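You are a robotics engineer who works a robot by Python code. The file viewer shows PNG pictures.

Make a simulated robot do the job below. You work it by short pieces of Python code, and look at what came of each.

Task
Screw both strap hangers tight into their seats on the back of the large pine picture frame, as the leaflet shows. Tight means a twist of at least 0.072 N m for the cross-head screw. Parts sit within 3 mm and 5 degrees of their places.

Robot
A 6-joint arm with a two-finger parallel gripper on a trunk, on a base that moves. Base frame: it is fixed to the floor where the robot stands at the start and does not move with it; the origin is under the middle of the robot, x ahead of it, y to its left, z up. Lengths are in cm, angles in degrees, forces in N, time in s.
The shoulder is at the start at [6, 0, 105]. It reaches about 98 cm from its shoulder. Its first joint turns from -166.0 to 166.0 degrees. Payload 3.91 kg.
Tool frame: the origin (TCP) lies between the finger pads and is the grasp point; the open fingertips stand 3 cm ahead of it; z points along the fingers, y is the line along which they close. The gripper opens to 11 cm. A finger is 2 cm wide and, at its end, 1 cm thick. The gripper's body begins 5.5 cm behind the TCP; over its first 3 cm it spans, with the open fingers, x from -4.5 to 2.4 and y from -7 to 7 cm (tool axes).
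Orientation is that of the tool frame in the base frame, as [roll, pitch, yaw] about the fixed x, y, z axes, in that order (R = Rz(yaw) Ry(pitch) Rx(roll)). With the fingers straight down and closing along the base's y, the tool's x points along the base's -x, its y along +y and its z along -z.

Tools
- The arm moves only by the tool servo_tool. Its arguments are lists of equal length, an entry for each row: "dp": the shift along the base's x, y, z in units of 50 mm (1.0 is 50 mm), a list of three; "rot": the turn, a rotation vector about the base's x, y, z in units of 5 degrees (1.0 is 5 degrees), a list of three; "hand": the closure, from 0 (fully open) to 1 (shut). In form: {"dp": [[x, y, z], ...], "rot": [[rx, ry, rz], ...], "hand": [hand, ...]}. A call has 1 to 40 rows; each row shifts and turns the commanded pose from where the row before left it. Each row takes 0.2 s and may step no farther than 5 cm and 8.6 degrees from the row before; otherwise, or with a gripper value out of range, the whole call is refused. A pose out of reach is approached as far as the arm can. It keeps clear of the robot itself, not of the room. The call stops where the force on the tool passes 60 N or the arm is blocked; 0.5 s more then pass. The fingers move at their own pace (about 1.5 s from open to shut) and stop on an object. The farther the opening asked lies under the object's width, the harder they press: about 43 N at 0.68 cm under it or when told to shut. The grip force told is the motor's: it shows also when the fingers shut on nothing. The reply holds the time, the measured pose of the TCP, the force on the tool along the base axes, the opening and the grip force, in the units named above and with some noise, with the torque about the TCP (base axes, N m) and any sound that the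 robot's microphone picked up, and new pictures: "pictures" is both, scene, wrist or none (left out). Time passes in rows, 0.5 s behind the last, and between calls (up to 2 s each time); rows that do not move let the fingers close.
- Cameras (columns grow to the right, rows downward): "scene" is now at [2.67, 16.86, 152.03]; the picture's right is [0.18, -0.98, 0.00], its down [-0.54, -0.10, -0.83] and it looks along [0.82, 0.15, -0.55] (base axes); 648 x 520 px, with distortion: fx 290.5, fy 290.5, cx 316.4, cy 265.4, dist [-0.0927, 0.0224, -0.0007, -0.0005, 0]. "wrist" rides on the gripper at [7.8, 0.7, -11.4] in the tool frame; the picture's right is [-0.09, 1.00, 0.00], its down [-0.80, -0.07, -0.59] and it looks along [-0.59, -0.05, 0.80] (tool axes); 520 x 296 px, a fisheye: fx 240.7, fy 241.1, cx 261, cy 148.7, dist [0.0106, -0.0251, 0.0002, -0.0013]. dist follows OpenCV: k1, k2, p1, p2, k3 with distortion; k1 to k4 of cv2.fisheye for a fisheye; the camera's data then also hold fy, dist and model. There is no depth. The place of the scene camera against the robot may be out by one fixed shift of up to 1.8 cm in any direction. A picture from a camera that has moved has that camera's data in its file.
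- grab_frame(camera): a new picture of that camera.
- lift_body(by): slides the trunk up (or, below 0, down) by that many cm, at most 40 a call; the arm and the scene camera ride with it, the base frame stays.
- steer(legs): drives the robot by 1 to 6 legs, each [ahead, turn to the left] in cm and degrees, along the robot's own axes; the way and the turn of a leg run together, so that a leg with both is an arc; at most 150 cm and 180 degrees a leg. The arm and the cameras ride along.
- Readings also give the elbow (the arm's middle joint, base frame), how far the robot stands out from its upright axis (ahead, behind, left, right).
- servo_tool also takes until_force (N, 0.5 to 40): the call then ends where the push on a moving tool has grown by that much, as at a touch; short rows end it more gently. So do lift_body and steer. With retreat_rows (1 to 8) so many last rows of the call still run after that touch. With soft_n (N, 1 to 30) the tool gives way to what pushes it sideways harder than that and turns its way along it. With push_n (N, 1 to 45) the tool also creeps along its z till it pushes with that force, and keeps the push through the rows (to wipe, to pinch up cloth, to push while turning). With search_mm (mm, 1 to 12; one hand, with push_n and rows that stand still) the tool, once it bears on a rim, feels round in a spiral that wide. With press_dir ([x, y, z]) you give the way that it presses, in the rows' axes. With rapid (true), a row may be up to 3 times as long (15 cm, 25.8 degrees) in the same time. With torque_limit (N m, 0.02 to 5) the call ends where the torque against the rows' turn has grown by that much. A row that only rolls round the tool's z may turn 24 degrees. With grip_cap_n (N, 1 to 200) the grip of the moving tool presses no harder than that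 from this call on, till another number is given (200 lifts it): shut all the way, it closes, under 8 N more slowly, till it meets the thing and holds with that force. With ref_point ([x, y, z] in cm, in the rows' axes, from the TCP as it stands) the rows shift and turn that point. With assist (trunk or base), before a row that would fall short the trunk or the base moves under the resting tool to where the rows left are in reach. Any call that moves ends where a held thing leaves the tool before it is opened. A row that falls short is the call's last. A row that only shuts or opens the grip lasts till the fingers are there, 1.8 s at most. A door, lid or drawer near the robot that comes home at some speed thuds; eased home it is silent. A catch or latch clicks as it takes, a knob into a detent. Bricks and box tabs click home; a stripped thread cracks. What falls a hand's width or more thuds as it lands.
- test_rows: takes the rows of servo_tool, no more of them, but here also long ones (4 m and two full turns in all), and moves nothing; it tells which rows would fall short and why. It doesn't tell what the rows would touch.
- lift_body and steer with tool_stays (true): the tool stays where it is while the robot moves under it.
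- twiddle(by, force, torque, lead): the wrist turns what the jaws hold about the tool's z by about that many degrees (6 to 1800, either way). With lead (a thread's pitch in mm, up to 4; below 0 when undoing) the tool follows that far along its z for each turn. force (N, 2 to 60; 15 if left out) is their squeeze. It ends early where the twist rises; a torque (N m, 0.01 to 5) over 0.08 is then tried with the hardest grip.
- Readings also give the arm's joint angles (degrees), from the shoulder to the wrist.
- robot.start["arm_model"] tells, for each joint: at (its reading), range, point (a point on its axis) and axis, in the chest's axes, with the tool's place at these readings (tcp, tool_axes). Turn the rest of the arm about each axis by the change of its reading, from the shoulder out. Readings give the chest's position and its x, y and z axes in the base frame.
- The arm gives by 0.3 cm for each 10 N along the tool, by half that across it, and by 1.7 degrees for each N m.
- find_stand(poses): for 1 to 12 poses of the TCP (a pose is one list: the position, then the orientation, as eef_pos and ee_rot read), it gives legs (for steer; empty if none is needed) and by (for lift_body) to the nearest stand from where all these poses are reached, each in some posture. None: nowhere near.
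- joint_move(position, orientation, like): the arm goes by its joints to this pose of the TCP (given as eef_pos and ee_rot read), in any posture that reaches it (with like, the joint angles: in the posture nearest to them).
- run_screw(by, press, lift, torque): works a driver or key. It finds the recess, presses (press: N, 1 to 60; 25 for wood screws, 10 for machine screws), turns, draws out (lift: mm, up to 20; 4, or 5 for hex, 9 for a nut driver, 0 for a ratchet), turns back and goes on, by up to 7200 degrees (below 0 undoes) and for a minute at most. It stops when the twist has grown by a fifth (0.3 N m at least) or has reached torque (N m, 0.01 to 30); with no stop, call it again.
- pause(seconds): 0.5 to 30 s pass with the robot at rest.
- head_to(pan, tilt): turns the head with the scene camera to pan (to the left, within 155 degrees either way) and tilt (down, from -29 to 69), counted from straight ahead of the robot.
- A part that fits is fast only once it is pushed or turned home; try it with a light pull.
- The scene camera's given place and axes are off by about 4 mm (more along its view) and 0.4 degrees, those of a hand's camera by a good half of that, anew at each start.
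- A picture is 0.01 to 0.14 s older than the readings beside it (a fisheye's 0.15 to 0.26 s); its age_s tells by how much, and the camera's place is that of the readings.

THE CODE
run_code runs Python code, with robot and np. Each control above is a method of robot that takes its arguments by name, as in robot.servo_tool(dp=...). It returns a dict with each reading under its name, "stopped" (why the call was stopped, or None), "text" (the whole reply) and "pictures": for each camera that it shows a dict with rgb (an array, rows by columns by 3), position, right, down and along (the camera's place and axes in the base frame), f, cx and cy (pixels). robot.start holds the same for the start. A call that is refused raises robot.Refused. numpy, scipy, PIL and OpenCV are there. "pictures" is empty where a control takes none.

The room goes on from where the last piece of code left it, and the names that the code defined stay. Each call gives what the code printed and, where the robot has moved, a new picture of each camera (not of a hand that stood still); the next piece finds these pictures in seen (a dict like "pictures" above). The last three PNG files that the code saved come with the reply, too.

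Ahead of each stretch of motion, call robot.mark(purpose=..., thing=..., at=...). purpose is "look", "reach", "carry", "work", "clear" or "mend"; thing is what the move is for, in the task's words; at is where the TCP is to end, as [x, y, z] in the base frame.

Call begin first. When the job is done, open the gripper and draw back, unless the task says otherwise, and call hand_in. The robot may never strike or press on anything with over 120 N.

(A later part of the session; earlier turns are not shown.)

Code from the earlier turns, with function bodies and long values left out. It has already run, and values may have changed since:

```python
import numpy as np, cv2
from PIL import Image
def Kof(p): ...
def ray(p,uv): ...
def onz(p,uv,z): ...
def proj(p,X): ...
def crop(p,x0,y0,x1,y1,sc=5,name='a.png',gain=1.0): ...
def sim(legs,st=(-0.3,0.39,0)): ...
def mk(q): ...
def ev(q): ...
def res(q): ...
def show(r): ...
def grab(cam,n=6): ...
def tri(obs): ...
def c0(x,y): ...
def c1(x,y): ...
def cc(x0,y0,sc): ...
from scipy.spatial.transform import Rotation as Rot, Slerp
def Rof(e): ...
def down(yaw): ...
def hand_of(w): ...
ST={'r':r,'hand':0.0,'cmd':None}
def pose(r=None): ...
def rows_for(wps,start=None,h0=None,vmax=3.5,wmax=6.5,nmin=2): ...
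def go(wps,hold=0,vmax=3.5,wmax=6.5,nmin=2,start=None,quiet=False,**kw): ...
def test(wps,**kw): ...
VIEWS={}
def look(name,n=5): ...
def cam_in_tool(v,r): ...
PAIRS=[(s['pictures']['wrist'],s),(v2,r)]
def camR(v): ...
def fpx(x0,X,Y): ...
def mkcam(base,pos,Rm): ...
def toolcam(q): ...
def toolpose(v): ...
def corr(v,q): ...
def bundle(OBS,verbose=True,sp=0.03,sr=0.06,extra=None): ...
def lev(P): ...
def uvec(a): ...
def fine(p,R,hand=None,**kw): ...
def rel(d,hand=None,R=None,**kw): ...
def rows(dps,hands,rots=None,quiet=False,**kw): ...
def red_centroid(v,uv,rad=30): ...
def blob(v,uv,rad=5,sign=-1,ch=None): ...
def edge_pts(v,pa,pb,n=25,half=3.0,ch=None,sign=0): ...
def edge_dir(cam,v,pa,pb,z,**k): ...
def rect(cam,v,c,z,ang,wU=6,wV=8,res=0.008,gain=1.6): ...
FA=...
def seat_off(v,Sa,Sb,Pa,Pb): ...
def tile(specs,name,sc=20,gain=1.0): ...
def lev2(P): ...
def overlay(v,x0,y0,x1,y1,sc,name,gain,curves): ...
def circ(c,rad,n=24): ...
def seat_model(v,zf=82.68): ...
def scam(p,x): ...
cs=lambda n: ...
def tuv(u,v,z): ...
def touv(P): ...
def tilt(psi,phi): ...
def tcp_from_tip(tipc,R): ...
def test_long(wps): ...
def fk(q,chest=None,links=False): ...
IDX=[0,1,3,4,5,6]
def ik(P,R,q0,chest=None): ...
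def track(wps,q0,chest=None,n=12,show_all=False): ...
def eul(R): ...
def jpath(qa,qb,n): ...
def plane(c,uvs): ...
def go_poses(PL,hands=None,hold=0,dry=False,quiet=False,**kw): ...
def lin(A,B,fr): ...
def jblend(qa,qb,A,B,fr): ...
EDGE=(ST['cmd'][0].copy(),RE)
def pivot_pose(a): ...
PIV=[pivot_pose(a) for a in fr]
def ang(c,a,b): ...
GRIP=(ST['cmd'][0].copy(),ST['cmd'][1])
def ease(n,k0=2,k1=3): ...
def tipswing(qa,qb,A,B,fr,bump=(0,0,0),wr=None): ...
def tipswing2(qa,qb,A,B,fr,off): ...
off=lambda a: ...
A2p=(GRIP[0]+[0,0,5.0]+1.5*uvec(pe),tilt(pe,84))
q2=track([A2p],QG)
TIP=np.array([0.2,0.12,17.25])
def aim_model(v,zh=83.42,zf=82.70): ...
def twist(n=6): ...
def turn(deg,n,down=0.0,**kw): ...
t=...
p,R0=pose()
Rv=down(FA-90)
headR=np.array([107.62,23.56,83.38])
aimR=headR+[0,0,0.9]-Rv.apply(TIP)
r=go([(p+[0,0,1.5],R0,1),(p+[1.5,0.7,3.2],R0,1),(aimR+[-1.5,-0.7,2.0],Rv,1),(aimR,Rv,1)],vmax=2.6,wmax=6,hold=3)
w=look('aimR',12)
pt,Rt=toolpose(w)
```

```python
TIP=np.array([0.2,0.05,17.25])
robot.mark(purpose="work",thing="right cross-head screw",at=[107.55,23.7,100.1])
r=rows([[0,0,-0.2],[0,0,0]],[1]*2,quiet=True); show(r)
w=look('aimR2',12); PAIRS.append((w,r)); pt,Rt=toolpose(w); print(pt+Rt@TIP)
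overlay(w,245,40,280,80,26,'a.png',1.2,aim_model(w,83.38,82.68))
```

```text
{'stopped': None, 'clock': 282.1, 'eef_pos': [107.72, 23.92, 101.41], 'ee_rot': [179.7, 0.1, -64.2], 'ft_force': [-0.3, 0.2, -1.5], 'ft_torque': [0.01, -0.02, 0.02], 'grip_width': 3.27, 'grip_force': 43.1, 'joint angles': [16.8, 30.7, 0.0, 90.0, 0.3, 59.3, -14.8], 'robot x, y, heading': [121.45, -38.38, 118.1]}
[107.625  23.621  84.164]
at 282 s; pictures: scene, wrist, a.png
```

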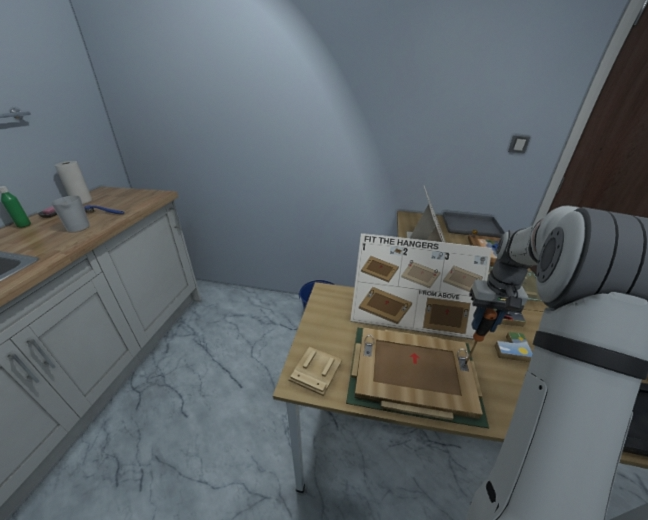

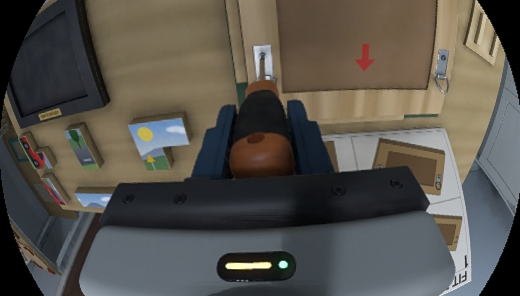

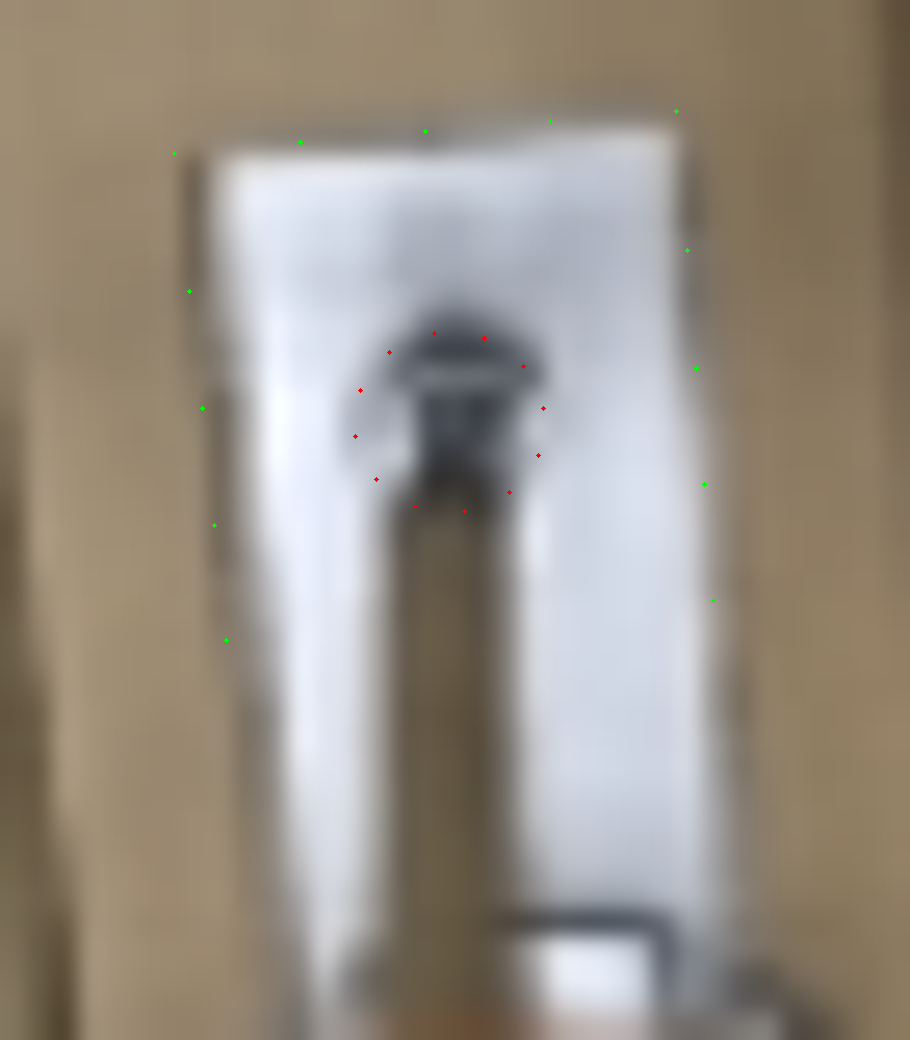

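```python
tot=0
for i in range(2):
    r=robot.run_screw(by=1800,press=10,lift=4,torque=0.11); ST['r']=r; ST['cmd']=None; print(r['text'])
    tot+=r.get('turned',0)
    extra=set(r)-{'stopped','text','pictures','clock','eef_pos','ee_rot','ft_force','ft_torque','grip_width','grip_force','joint angles','elbow','trunk travel left (down, up)','robot x, y, heading','stands out','chest position','chest axes','head pan, tilt','turned'}
    if r['stopped'] or extra or r.get('turned',0)<600: print('extra',extra); break
print(tot)
w=look('runR',12); PAIRS.append((w,r)); pt,Rt=toolpose(w); print(pt+Rt@TIP,Rt[:,2])
crop(w,225,25,305,115,12,'a.png',1.0)
```

```text
clock: 343.8
eef_pos: [107.59, 23.37, 100.73]
ee_rot: [-179.8, 0.6, 160.9]
ft_force: [0.0, 0.0, -0.7]
ft_torque: [0.04, 0.03, 0.0]
grip_width: 3.23
grip_force: 42.8
joint angles: [16.4, 30.9, 0.0, 90.7, -0.6, 58.9, 121.0]
elbow: [113.93, -9.24, 137.48]
trunk travel left (down, up): [-47.5, 13.5]
robot x, y, heading: [121.45, -38.38, 118.1]
stands out: [69.7, 26.0, 26.3, 26.3]
chest position: [121.59, -37.85, 104.97]
chest axes: [[-0.4688, 0.8833, -0.0003], [-0.8833, -0.4688, 0.0], [-0.0002, 0.0002, 1.0]]
head pan, tilt: [10.2, 33.5]
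turned: 951.0
clock: 372.3
eef_pos: [107.64, 23.53, 100.21]
ee_rot: [179.9, 0.8, -170.7]
ft_force: [0.3, 0.2, 0.5]
ft_torque: [-0.05, 0.0, -0.01]
grip_width: 3.23
grip_force: 43.3
joint angles: [16.3, 31.1, 0.0, 91.3, -1.0, 57.5, 92.8]
elbow: [114.07, -9.13, 137.15]
trunk travel left (down, up): [-47.5, 13.5]
robot x, y, heading: [121.45, -38.38, 118.1]
stands out: [66.9, 26.0, 26.3, 26.3]
chest position: [121.6, -37.87, 104.96]
chest axes: [[-0.4688, 0.8833, 0.0], [-0.8833, -0.4688, 0.0], [0.0, 0.0, 1.0]]
head pan, tilt: [10.2, 33.5]
turned: 520.0
stopped: the twist has grown
extra set()
1471.0
[107.675  23.582  82.893] [ 0.013  0.004 -1.   ]
at 372 s; pictures: scene, wrist, a.png
```

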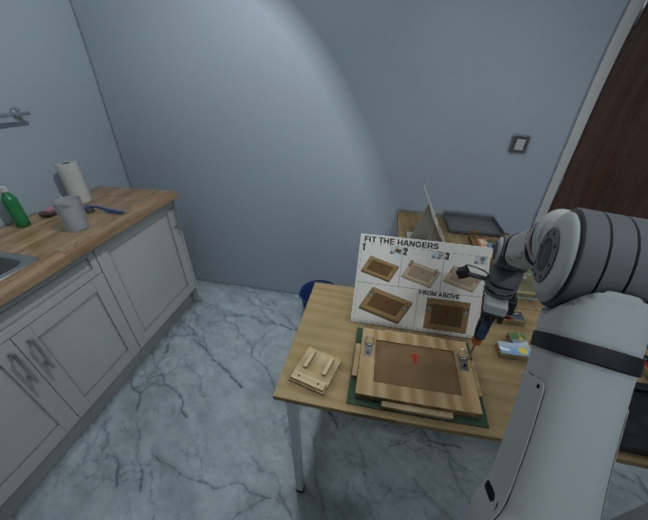

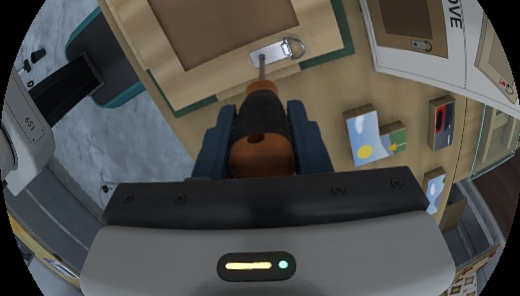

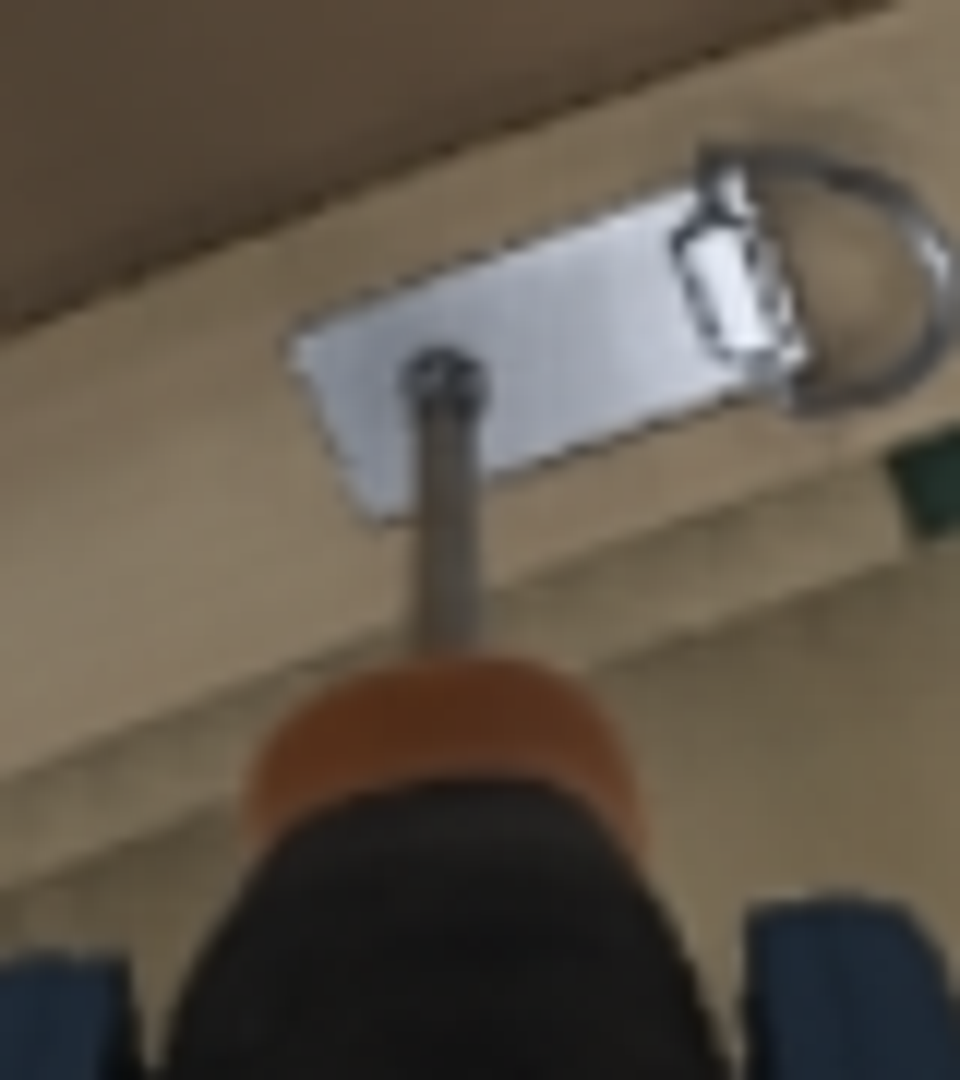

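```python
r=turn(1.5,2,down=0.3); t0=r['ft_torque'][2]; print(r['text']); t=twist(2)
if t0<0.12:
    r=turn(1.5,2); t=twist(2)
```

```text
None [179.7, 0.4, -173.6] [-1.3, -1.4, 8.9] [-0.16, 0.09, 0.06] 
clock: 373.5
eef_pos: [107.69, 23.45, 100.11]
ee_rot: [179.7, 0.4, -173.6]
ft_force: [-1.3, -1.4, 8.9]
ft_torque: [-0.16, 0.09, 0.06]
grip_width: 3.23
grip_force: 43.3
joint angles: [16.5, 31.1, 0.0, 91.5, -0.5, 57.3, 95.4]
elbow: [113.99, -9.19, 137.1]
joints allow a turn about the tool's z of: [70.0, -260.0]
trunk travel left (down, up): [-47.5, 13.5]
robot x, y, heading: [121.45, -38.38, 118.1]
stands out: [66.8, 26.0, 26.3, 26.3]
chest position: [121.67, -37.89, 104.94]
chest axes: [[-0.4688, 0.8833, 0.001], [-0.8833, -0.4688, -0.0002], [0.0003, -0.001, 1.0]]
head pan, tilt: [10.2, 33.5]
twist 0.040 +- 0.017 [0.05 0.03] F [-0.2 -0.6  8.6] yaw -173.6 z 100.11
None [179.6, 1.0, -176.6] [0.3, -0.1, 7.3] [-0.08, 0.03, 0.05] 
twist 0.056 +- 0.017 [0.06 0.05] F [-0.4 -0.4  7.4] yaw -176.6 z 100.03
at 376 s; pictures: scene, wrist
```

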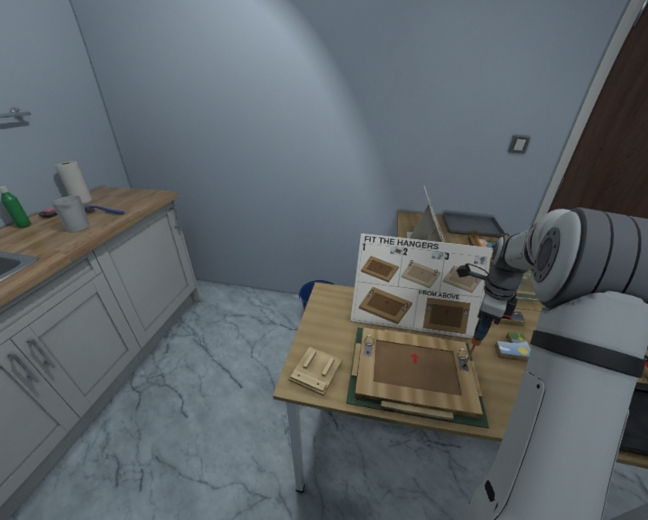

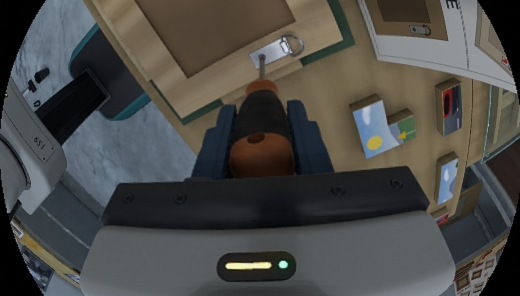

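```python
y0=ST['r']['ee_rot'][2]
r=turn(1.2,14,torque_limit=0.10); print(r['text']); print('turned',(y0-r['ee_rot'][2])%360)
```

```text
stopped in row 10: the torque grew by the amount asked; the commanded pose is now the measured one [179.6, 0.7, 173.6] [-0.2, -0.7, 0.5] [-0.12, 0.01, 0.02] 
clock: 380.2
eef_pos: [107.53, 23.4, 100.03]
ee_rot: [179.6, 0.7, 173.6]
ft_force: [-0.2, -0.7, 0.5]
ft_torque: [-0.12, 0.01, 0.02]
grip_width: 3.23
grip_force: 43.2
joint angles: [16.2, 30.9, 0.0, 91.7, -1.0, 57.3, 108.6]
elbow: [114.1, -9.37, 137.35]
joints allow a turn about the tool's z of: [60.0, -280.0]
trunk travel left (down, up): [-47.5, 13.5]
robot x, y, heading: [121.45, -38.38, 118.1]
stands out: [68.1, 26.0, 26.3, 26.3]
chest position: [121.71, -37.88, 104.92]
chest axes: [[-0.4688, 0.8833, 0.0], [-0.8833, -0.4688, 0.0], [0.0, 0.0001, 1.0]]
head pan, tilt: [10.2, 33.5]
stopped in row 10: the torque grew by the amount asked; the commanded pose is now the measured one
turned 9.800000000000011
at 380 s; pictures: scene, wrist
```

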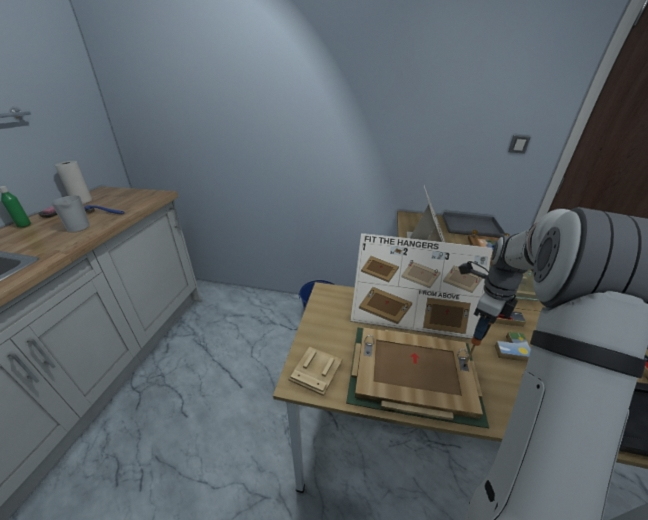

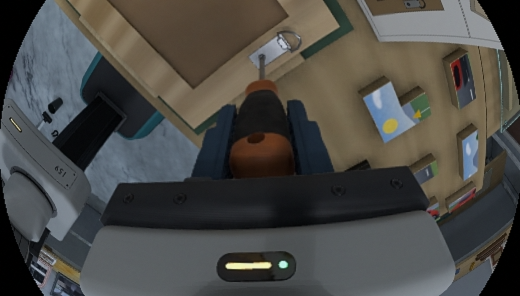

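```python
w=look('chkR',12)
def holepos(v):
    im=v['f32'][125:155,238:275]; g=im[...,0]; rr=im[...,0]/(im.sum(2)+1)
    m=(rr>0.45); gm=np.median(g[m]); wt=np.clip((0.8*gm-g)/(0.25*gm),0,1)*m; yy,xx=np.mgrid[125:155,238:275]; wt*=np.hypot(xx-255,yy-138)<11
    return round((wt*xx).sum()/wt.sum(),2),round((wt*yy).sum()/wt.sum(),2)
ims=[]
for n in ('aimL','runL1','runL2','chkL','aimR2','runR','chkR'):
    print(n,holepos(VIEWS[n]))
for n in ('aimL','runL2','chkL','aimR2','runR','chkR'):
    ims.append(np.array(Image.fromarray(np.clip(VIEWS[n]['f32'][120:180,222:302]*2,0,255).astype(np.uint8)).resize((480,360),Image.BICUBIC)))
Image.fromarray(np.vstack([np.hstack(ims[:3]),np.hstack(ims[3:])])).save('a.png')
```

```text
aimL (np.float64(253.36), np.float64(138.19))
runL1 (np.float64(254.36), np.float64(137.98))
runL2 (np.float64(255.08), np.float64(137.86))
chkL (np.float64(255.12), np.float64(137.74))
aimR2 (np.float64(254.49), np.float64(137.91))
runR (np.float64(255.76), np.float64(137.62))
chkR (np.float64(255.39), np.float64(137.63))
at 380 s; pictures: a.png
```

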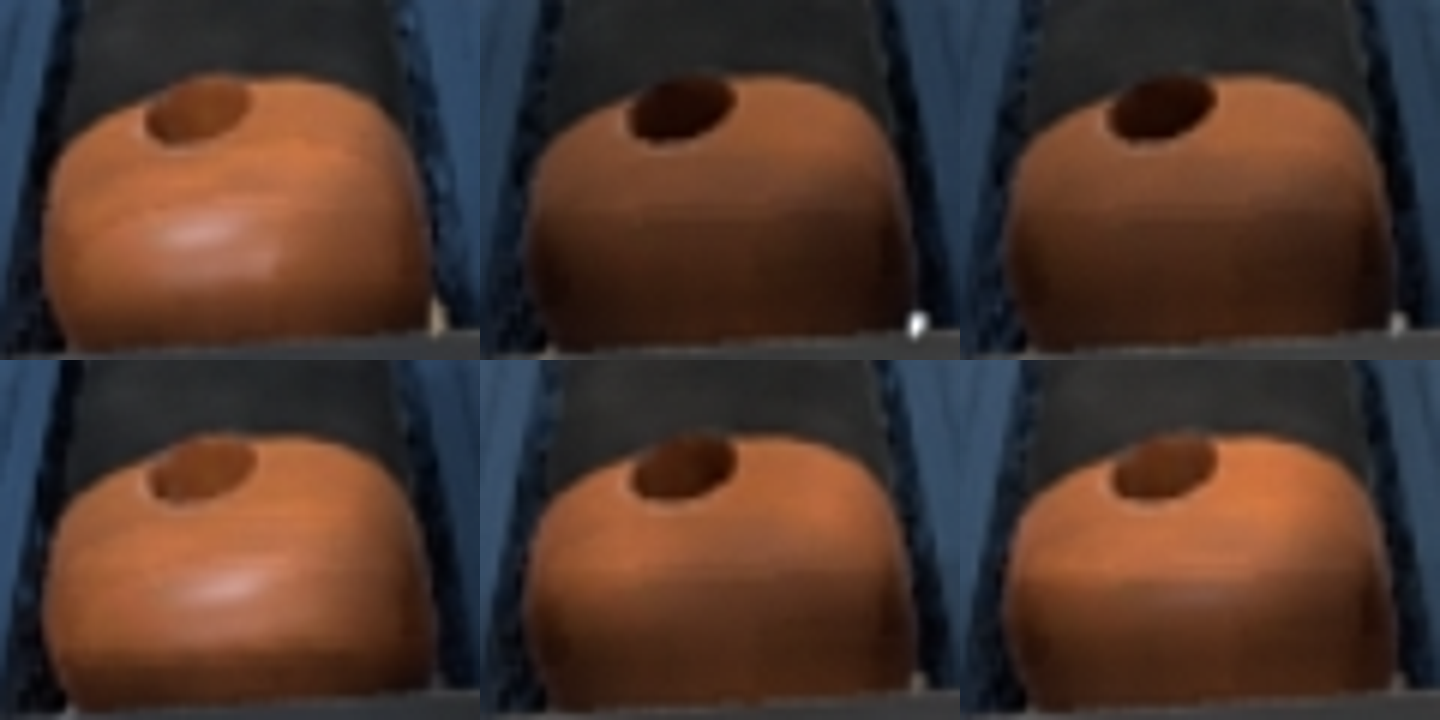

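```python
p,R0=pose(); ST['cmd']=None
TIP=np.array([0.2,0.07,17.25]); Rc=down(-121.5); aimL=np.array([82.85,11.38,83.75])-Rc.apply(TIP)
robot.mark(purpose="work",thing="left cross-head screw",at=(aimL-[0,0,0.8]).tolist())
r=go([(p+[0,0,1.5],R0,1),(p+[-1.5,-0.7,3.0],R0,1),(aimL+[1.5,0.7,1.8],Rc,1),(aimL+[0,0,0.4],Rc,1)],vmax=2.6,wmax=6,quiet=True)
r=rows([[0,0,-0.25],[0,0,-0.15],[0,0,0],[0,0,0]],[1]*4,quiet=True); show(r)
w=look('aimL3',12); PAIRS.append((w,r)); pt,Rt=toolpose(w); print(pt+Rt@TIP,Rt[:,2],ST['cmd'][0]-pt)
overlay(w,245,40,280,80,26,'a.png',0.9,aim_model(w,83.12,82.70))
```

```text
{'stopped': None, 'clock': 384.6, 'eef_pos': [82.93, 11.66, 100.95], 'ee_rot': [-179.9, 0.1, -121.2], 'ft_force': [0.3, 0.4, -0.5], 'ft_torque': [-0.03, 0.0, -0.05], 'grip_width': 3.23, 'grip_force': 42.9, 'joint angles': [-11.2, 30.2, 0.0, 91.4, -0.1, 58.4, 70.5], 'robot x, y, heading': [121.45, -38.38, 118.1]}
[82.83  11.421 83.786] [ 0.002 -0.    -1.   ] [ 0.046 -0.044 -0.036]
at 385 s; pictures: scene, wrist, a.png
```

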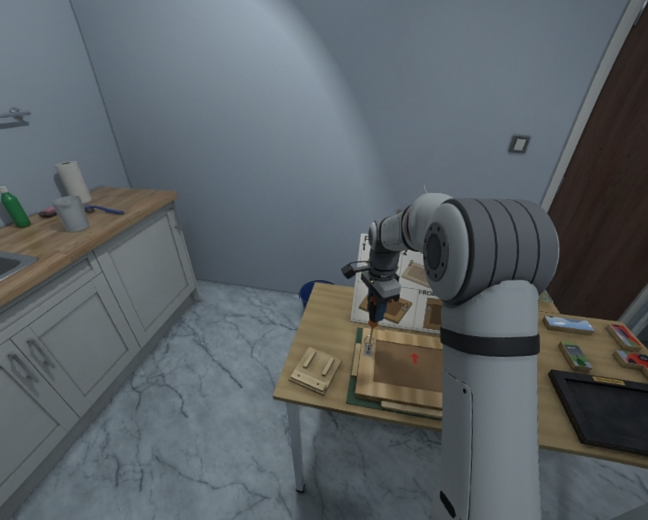

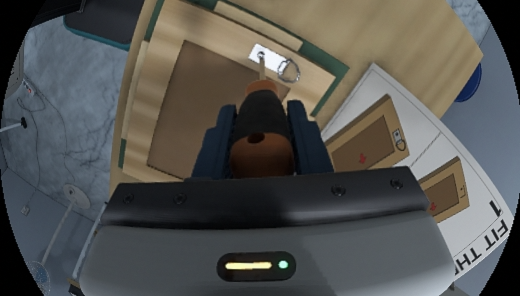

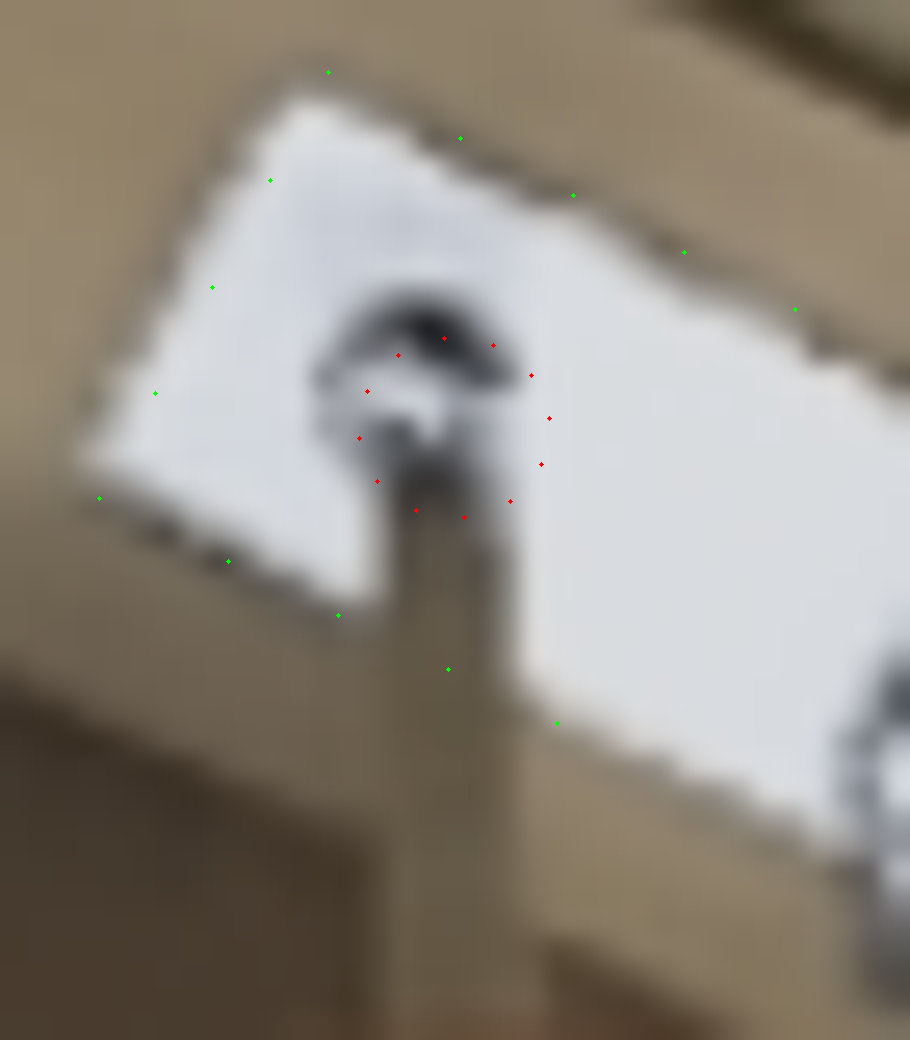

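```python
TIP=np.array([0.2,0.01,17.25]); d=Rc.apply([0.12,-0.10,0])
r=rows([d+[0,0,-0.15],[0,0,-0.15],[0,0,-0.15]]+[[0,0,-0.13]]*5+[[0,0,0]],[1]*9,quiet=True); show(r)
w=look('inL3',8); pt,Rt=toolpose(w); print(pt+Rt@TIP); crop(w,225,25,305,115,12,'a.png',1.0)
```

```text
{'stopped': None, 'clock': 386.6, 'eef_pos': [82.96, 11.37, 100.03], 'ee_rot': [179.8, 0.2, -121.3], 'ft_force': [0.3, 0.5, 3.3], 'ft_torque': [0.08, 0.02, 0.02], 'grip_width': 3.23, 'grip_force': 42.6, 'joint angles': [-11.4, 30.4, 0.0, 92.5, -0.2, 56.9, 70.7], 'robot x, y, heading': [121.45, -38.38, 118.1]}
[82.946 11.272 82.929]
at 387 s; pictures: scene, wrist, a.png
```

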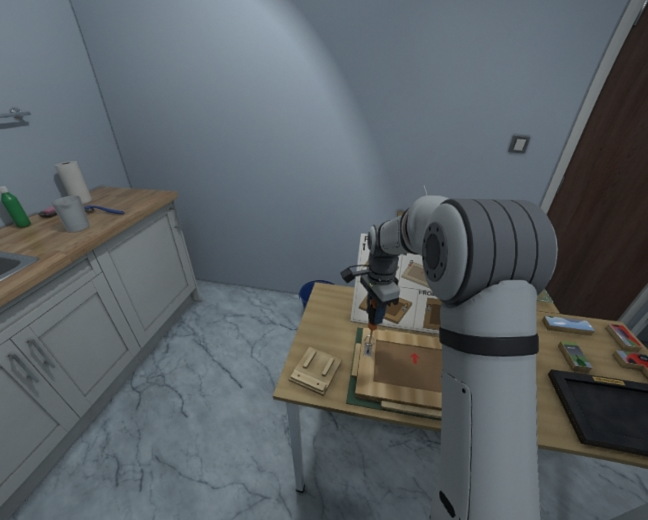

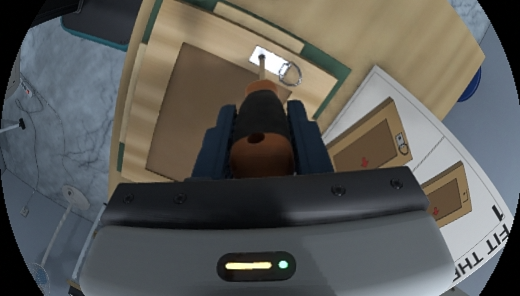

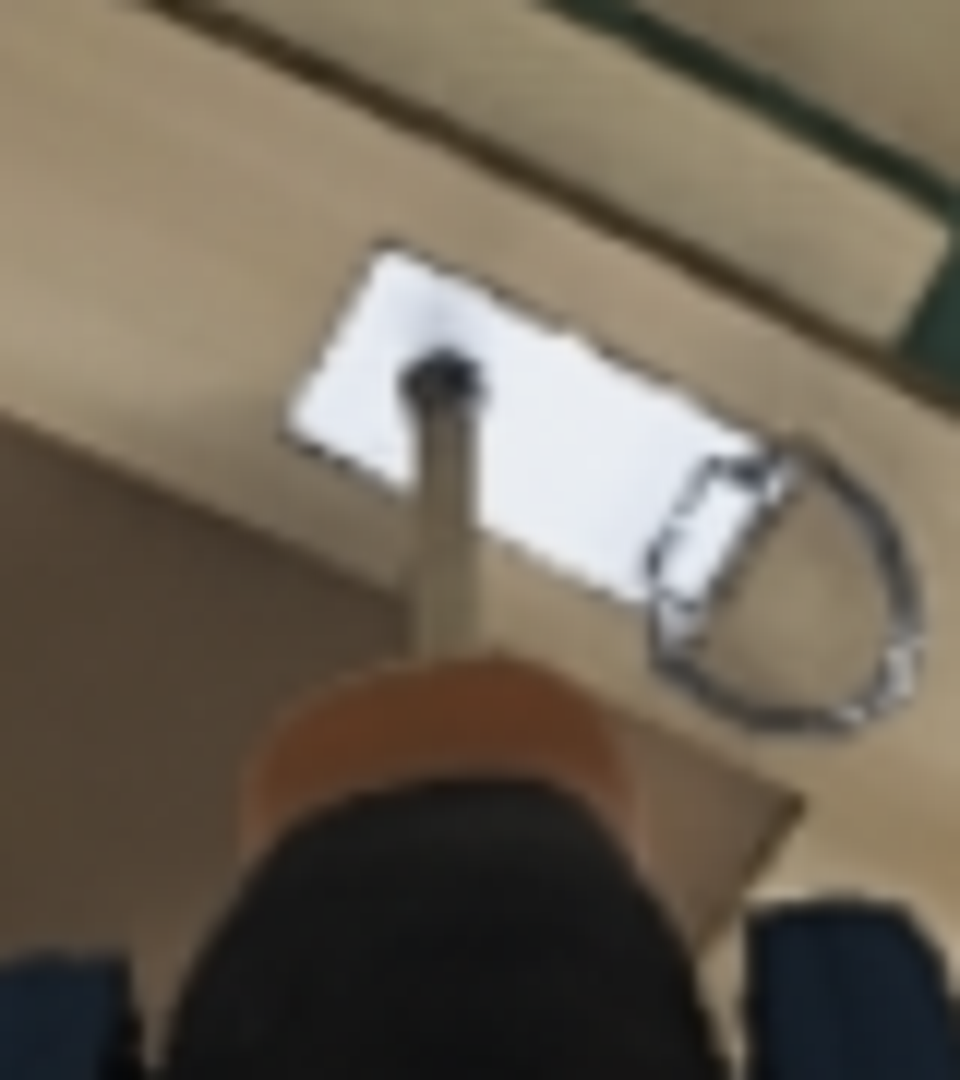

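```python
y0=ST['r']['ee_rot'][2]
r=turn(1.2,18,down=0.18,torque_limit=0.11); print(r['text']); print('turned',(y0-r['ee_rot'][2])%360)
```

```text
stopped in row 10: the torque grew by the amount asked; the commanded pose is now the measured one [179.6, -0.2, -129.3] [0.7, -0.1, 1.1] [0.03, -0.03, 0.06] 
clock: 390.0
eef_pos: [83.01, 11.44, 100.16]
ee_rot: [179.6, -0.2, -129.3]
ft_force: [0.7, -0.1, 1.1]
ft_torque: [0.03, -0.03, 0.06]
grip_width: 3.23
grip_force: 42.8
joint angles: [-11.1, 30.3, 0.0, 92.6, 0.3, 56.7, 78.2]
elbow: [104.27, -14.22, 137.94]
joints allow a turn about the tool's z of: [90.0, -250.0]
trunk travel left (down, up): [-47.5, 13.5]
robot x, y, heading: [121.45, -38.38, 118.1]
stands out: [67.7, 26.0, 26.3, 26.3]
chest position: [121.63, -37.9, 104.93]
chest axes: [[-0.4688, 0.8833, -0.0001], [-0.8833, -0.4688, 0.0001], [0.0, 0.0001, 1.0]]
head pan, tilt: [10.2, 33.5]
stopped in row 10: the torque grew by the amount asked; the commanded pose is now the measured one
turned 8.000000000000014
at 390 s; pictures: scene, wrist
```

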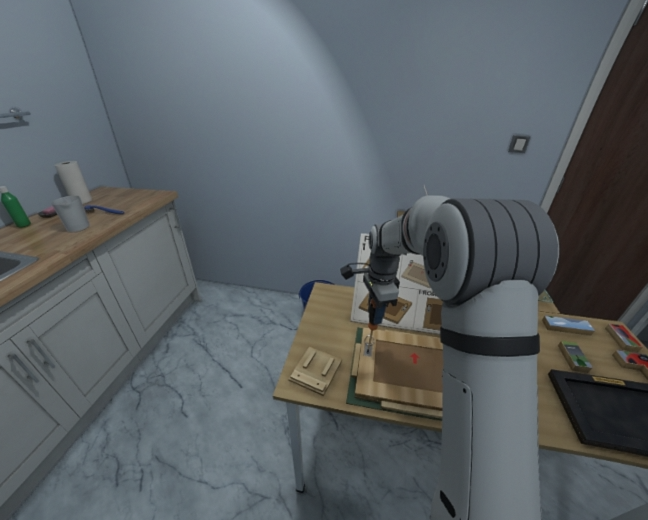

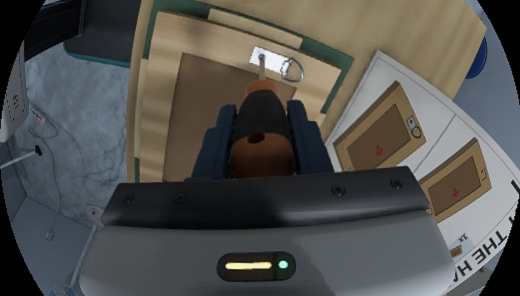

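```python
p,R0=pose(); ST['cmd']=None; LT=15.4
S1=(p+[0,0,3.3],R0); qs=ik(*S1,ST['r']['joint angles'])
fr=ease(21,1,1)
off_r=lambda a:off(1-a)
SW,QS=tipswing2(qs,q2,S1,A2p,fr,off_r)
LAY=(GRIP[0]+[0,0,0.9],GRIP[1])
DN=lin((p,R0),S1,[0.15,0.5,1.0])+SW+lin(A2p,LAY,[0.35,0.65,0.88,1.0])
for P,R in DN: print(np.round(touv(P),1),'tip',np.round(touv(P+R.apply(TIP)),1),'cam',np.round(touv(P+R.apply([9.8,0.7,-11.4])),1))
print(np.round(np.array(QS)[::3][:,IDX]))
go_poses(DN,dry=True)
```

```text
[ 23.6  18.  100.7] tip [23.3 18.  83.4] cam [ 14.5  14.5 112.1]
[ 23.6  18.  101.8] tip [23.3 18.  84.6] cam [ 14.5  14.5 113.2]
[ 23.6  18.  103.5] tip [23.3 18.  86.2] cam [ 14.5  14.5 114.9]
[ 24.1  17.2 103.6] tip [23.  18.6 86.4] cam [ 15.6  12.5 115.1]
[ 24.4  16.3 103.6] tip [22.6 19.2 86.7] cam [ 16.4  10.6 115. ]
[ 24.6  15.5 103.5] tip [22.3 19.8 86.9] cam [ 17.    8.6 114.5]
[ 24.7  14.7 103.2] tip [22.  20.4 87.2] cam [ 17.4   6.8 113.8]
[ 24.6  14.  102.9] tip [21.7 21.  87.3] cam [ 17.6   5.1 112.8]
[ 24.4  13.3 102.4] tip [21.4 21.5 87.5] cam [ 17.5   3.6 111.5]
[ 24.1  12.7 101.9] tip [21.1 22.  87.6] cam [ 17.3   2.1 110.1]
[ 23.8  12.2 101.2] tip [20.8 22.5 87.7] cam [ 17.    0.9 108.5]
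[ 23.3  11.7 100.5] tip [20.5 22.9 87.8] cam [ 16.6  -0.2 106.8]
[22.8 11.2 99.8] tip [20.3 23.3 87.7] cam [ 16.1  -1.2 104.9]
[22.3 10.7 98.9] tip [20.  23.6 87.7] cam [ 15.5  -2.1 102.9]
[21.7 10.3 98. ] tip [19.8 23.8 87.5] cam [ 15.   -2.9 100.8]
[21.1  9.8 97.1] tip [19.6 24.  87.3] cam [14.5 -3.6 98.5]
[20.5  9.4 96. ] tip [19.3 24.1 87.1] cam [14.1 -4.2 96.2]
[19.9  8.9 94.9] tip [19.1 24.1 86.8] cam [13.8 -4.9 93.7]
[19.3  8.3 93.7] tip [18.9 24.  86.5] cam [13.6 -5.4 91.2]
[18.7  7.6 92.4] tip [18.6 23.7 86.1] cam [13.6 -6.  88.5]
[18.2  6.8 91. ] tip [18.4 23.3 85.8] cam [13.9 -6.6 85.8]
[17.9  5.9 89.5] tip [18.1 22.7 85.4] cam [14.5 -7.2 83. ]
[17.6  4.8 88. ] tip [17.9 21.8 85. ] cam [15.3 -8.  80.3]
[17.6  2.8 86.5] tip [17.6 19.9 84.6] cam [16.9 -9.6 78. ]
[17.6  2.2 85.1] tip [17.6 19.4 83.5] cam [ 16.9 -10.   76.3]
[17.6  1.8 83.9] tip [17.6 19.  82.5] cam [ 16.9 -10.3  74.9]
[17.6  1.4 83. ] tip [17.6 18.6 81.8] cam [ 16.9 -10.5  73.8]
[17.6  1.3 82.5] tip [17.6 18.5 81.4] cam [ 16.9 -10.6  73.2]
[[-10.  25.  96.   2.  54.  75.]
 [ -9.  16. 112.   9.  31.  66.]
 [-11.  12. 125.  15.   9.  56.]
 [-16.  13. 135.  21. -14.  47.]
 [-23.  19. 140.  28. -36.  37.]
 [-30.  29. 143.  34. -59.  28.]
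 [-38.  44. 143.  40. -82.  18.]]
28 max step 2.4615592504603447 8.501124770290007 every row is in reach
at 390 s; pictures: scene, wrist
```

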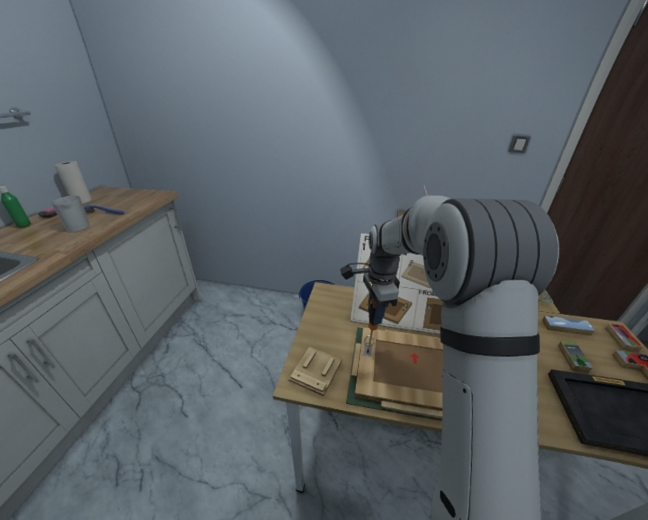

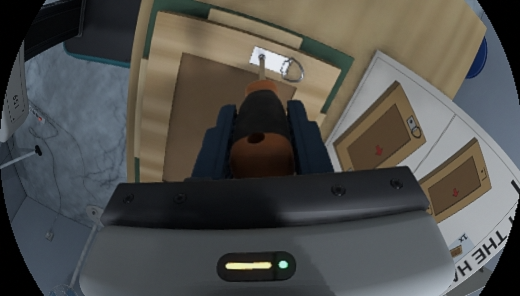

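```python
SW,QS=tipswing2(qs,q2,S1,A2p,ease(23,1,1),off_r)
DN=lin((p,R0),S1,[0.15,0.5,1.0])+SW+lin(A2p,LAY,[0.35,0.65,0.88,1.0])
go_poses(DN,dry=True)
robot.mark(purpose="carry",thing="screwdriver",at=GRIP[0].tolist())
r=go_poses(DN,hold=2)
w=look('layE',6); pt,Rt=toolpose(w); print(touv(pt),touv(r['eef_pos']),'err rot',(GRIP[1]*Rof(r['ee_rot']).inv()).as_rotvec(degrees=True),(GRIP[1]*Rot.from_matrix(Rt).inv()).as_rotvec(degrees=True))
sc=grab('scene',6); crop(sc,325,335,395,405,12,'b.png',1.3)
```

```text
30 max step 2.2897308336934823 7.8074924664208964 every row is in reach
clock: 396.4
eef_pos: [85.02, -6.25, 82.5]
ee_rot: [174.5, 87.2, -69.7]
ft_force: [-0.4, 0.1, -0.7]
mean force: [0.16, -0.08, -0.93]
ft_torque: [-0.05, 0.0, -0.02]
grip_width: 3.23
grip_force: 43.0
joint angles: [-44.7, 64.3, 0.0, 139.4, 48.5, -103.2, 17.8]
elbow: [83.34, -20.96, 118.89]
joints allow a turn about the tool's z of: [150.0, -190.0]
trunk travel left (down, up): [-47.5, 13.5]
robot x, y, heading: [121.45, -38.38, 118.1]
stands out: [48.3, 26.0, 34.5, 26.3]
chest position: [121.63, -37.9, 104.95]
chest axes: [[-0.4689, 0.8833, -0.0001], [-0.8833, -0.4689, 0.0001], [0.0, 0.0001, 1.0]]
head pan, tilt: [10.2, 33.5]
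[17.607  1.312 82.656] [17.736  1.241 82.5  ] err rot [ 0.105 -0.247  0.057] [ 0.281 -0.367 -0.046]
at 396 s; pictures: scene, wrist, b.png
```

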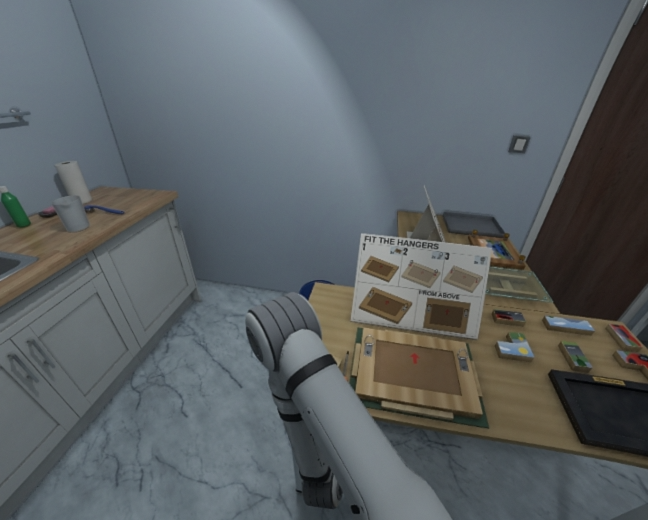

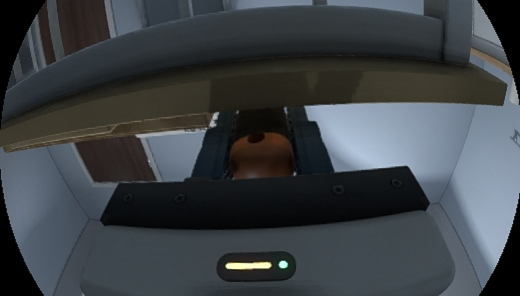

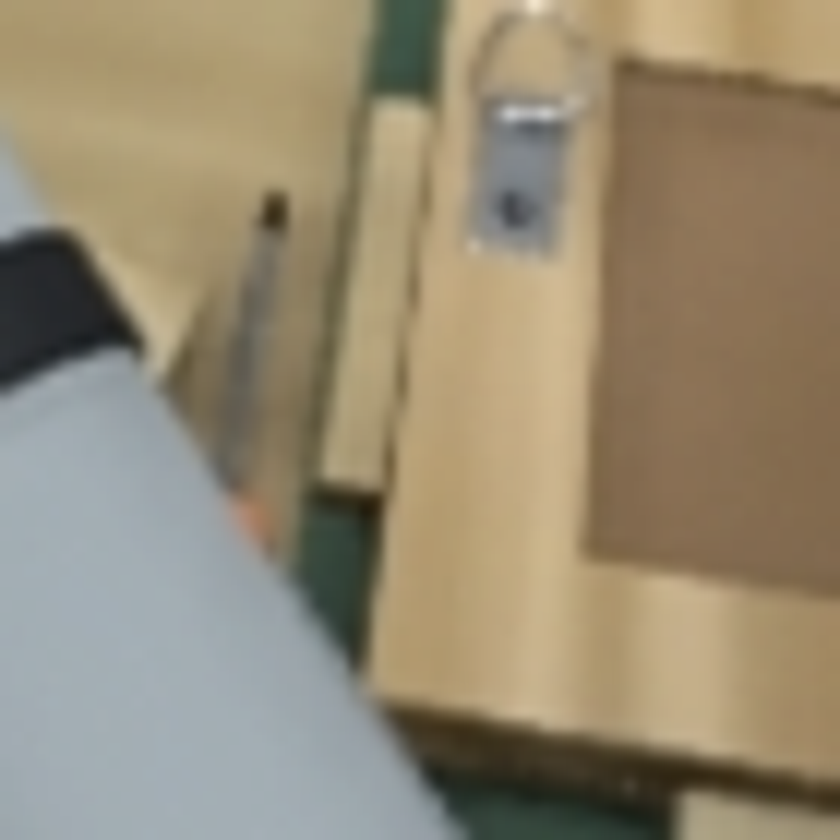

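```python
r=rows([[0,0,-0.35],[0,0,-0.3],[0,0,-0.15]]+[[0,0,-0.08]]*7,[1]*10,until_force=2.5,quiet=True); show(r)
if r['stopped'] and r['eef_pos'][2]<81.85:
    ST['cmd']=(GRIP[0].copy(),GRIP[1]); ST['cmd'][0][2]=r['eef_pos'][2]+0.03
    robot.mark(purpose="reach",thing="screwdriver, from above",at=EDGE[0].tolist())
    r=rows([[0,0,0]],[hand_of(4.1)],quiet=True); show(r)
w=look('relE',8); print(touv(toolpose(w)[0])); crop(w,170,40,360,190,7,'a.png',1.6)
```

```text
{'stopped': "stopped in row 7: the force on the tool changed by as much as was asked; the commanded pose now lies on the row's line, as far along as the tool got", 'clock': 398.2, 'eef_pos': [84.97, -6.37, 81.54], 'ee_rot': [174.8, 87.0, -69.3], 'ft_force': [0.0, -1.0, -0.4], 'ft_torque': [-0.03, 0.03, -0.02], 'grip_width': 3.23, 'grip_force': 43.0, 'joint angles': [-44.9, 65.7, 0.0, 138.6, 48.8, -103.5, 18.3], 'robot x, y, heading': [121.45, -38.38, 118.1]}
{'stopped': None, 'clock': 399.0, 'eef_pos': [84.96, -6.36, 81.53], 'ee_rot': [174.8, 87.1, -69.4], 'ft_force': [0.0, -0.4, -0.7], 'ft_torque': [0.02, -0.02, -0.02], 'grip_width': 4.12, 'grip_force': 0.1, 'joint angles': [-44.9, 65.8, 0.0, 138.5, 48.7, -103.5, 18.3], 'robot x, y, heading': [121.45, -38.38, 118.1]}
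[17.603  1.239 81.722]
at 399 s; pictures: scene, wrist, a.png
```

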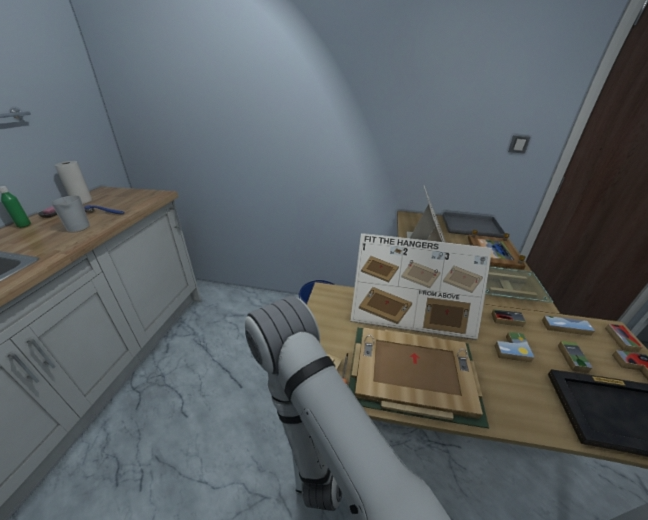

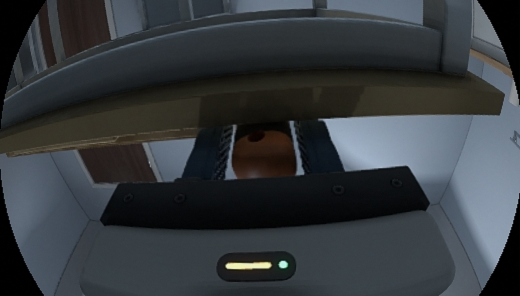

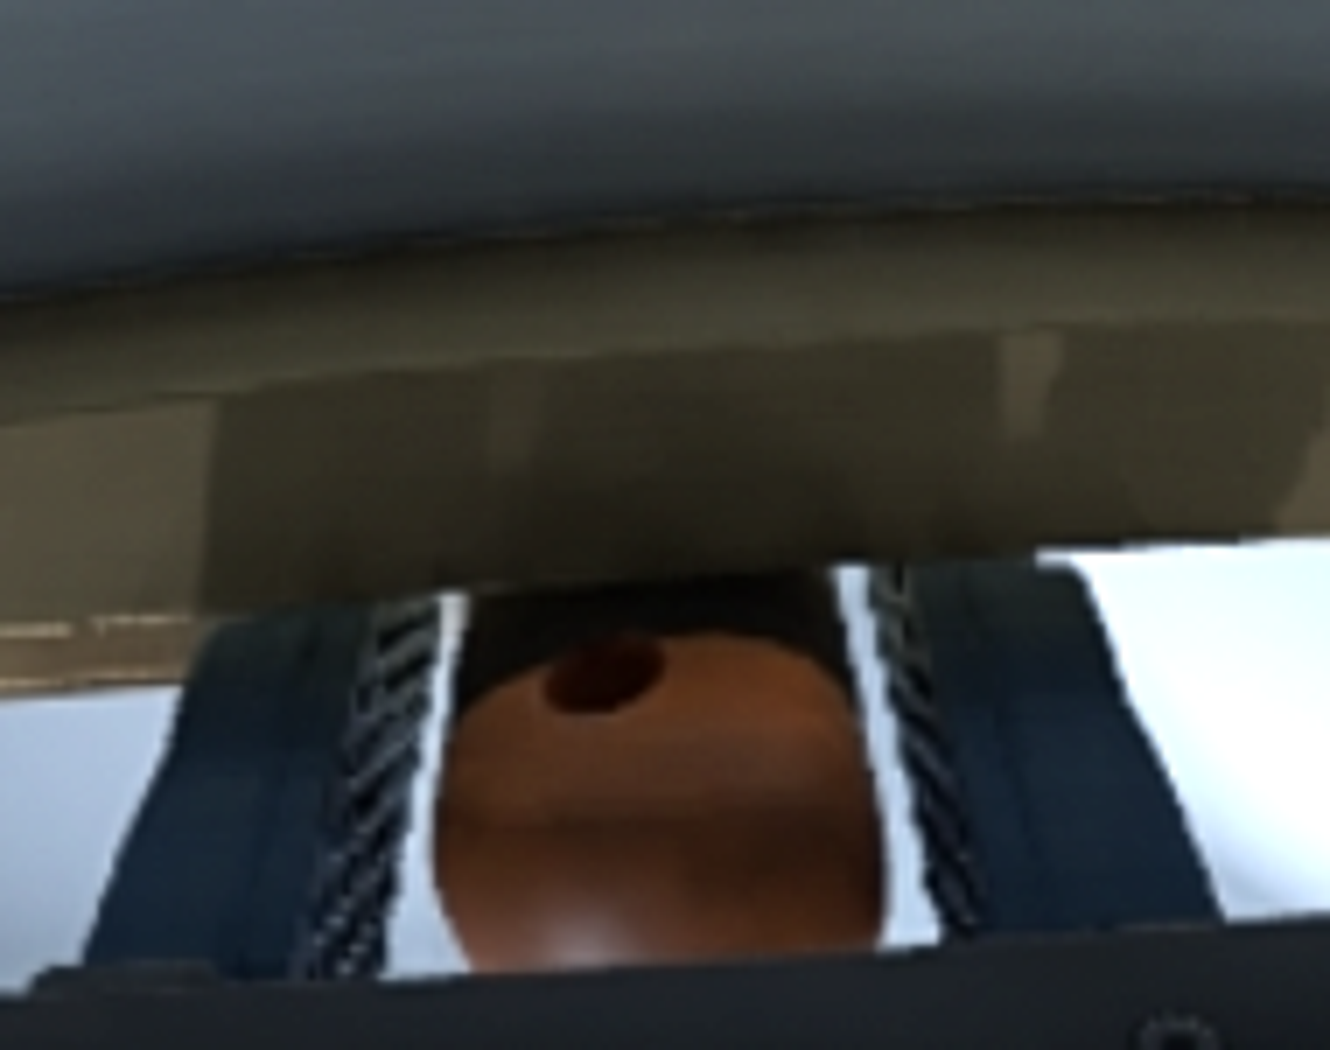

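```python
BACK=PIV[-2::-1]+[pivot_pose(0)]
r=go_poses(BACK,hands=[hand_of(4.1)]*len(BACK),hold=2,until_force=6,quiet=True); show(r)
w=look('topE',8); print(touv(toolpose(w)[0])); crop(w,190,40,340,185,8,'a.png',1.6)
```

```text
{'stopped': None, 'clock': 402.6, 'eef_pos': [84.76, -6.5, 83.73], 'ee_rot': [179.9, 25.2, -64.1], 'ft_force': [0.2, -0.7, -0.3], 'ft_torque': [-0.02, 0.02, -0.04], 'grip_width': 4.12, 'grip_force': 0.0, 'joint angles': [-31.0, 30.5, 0.0, 137.1, 55.8, -16.3, -24.3], 'robot x, y, heading': [121.45, -38.38, 118.1]}
[17.599  1.157 83.733]
at 403 s; pictures: scene, wrist, a.png
```

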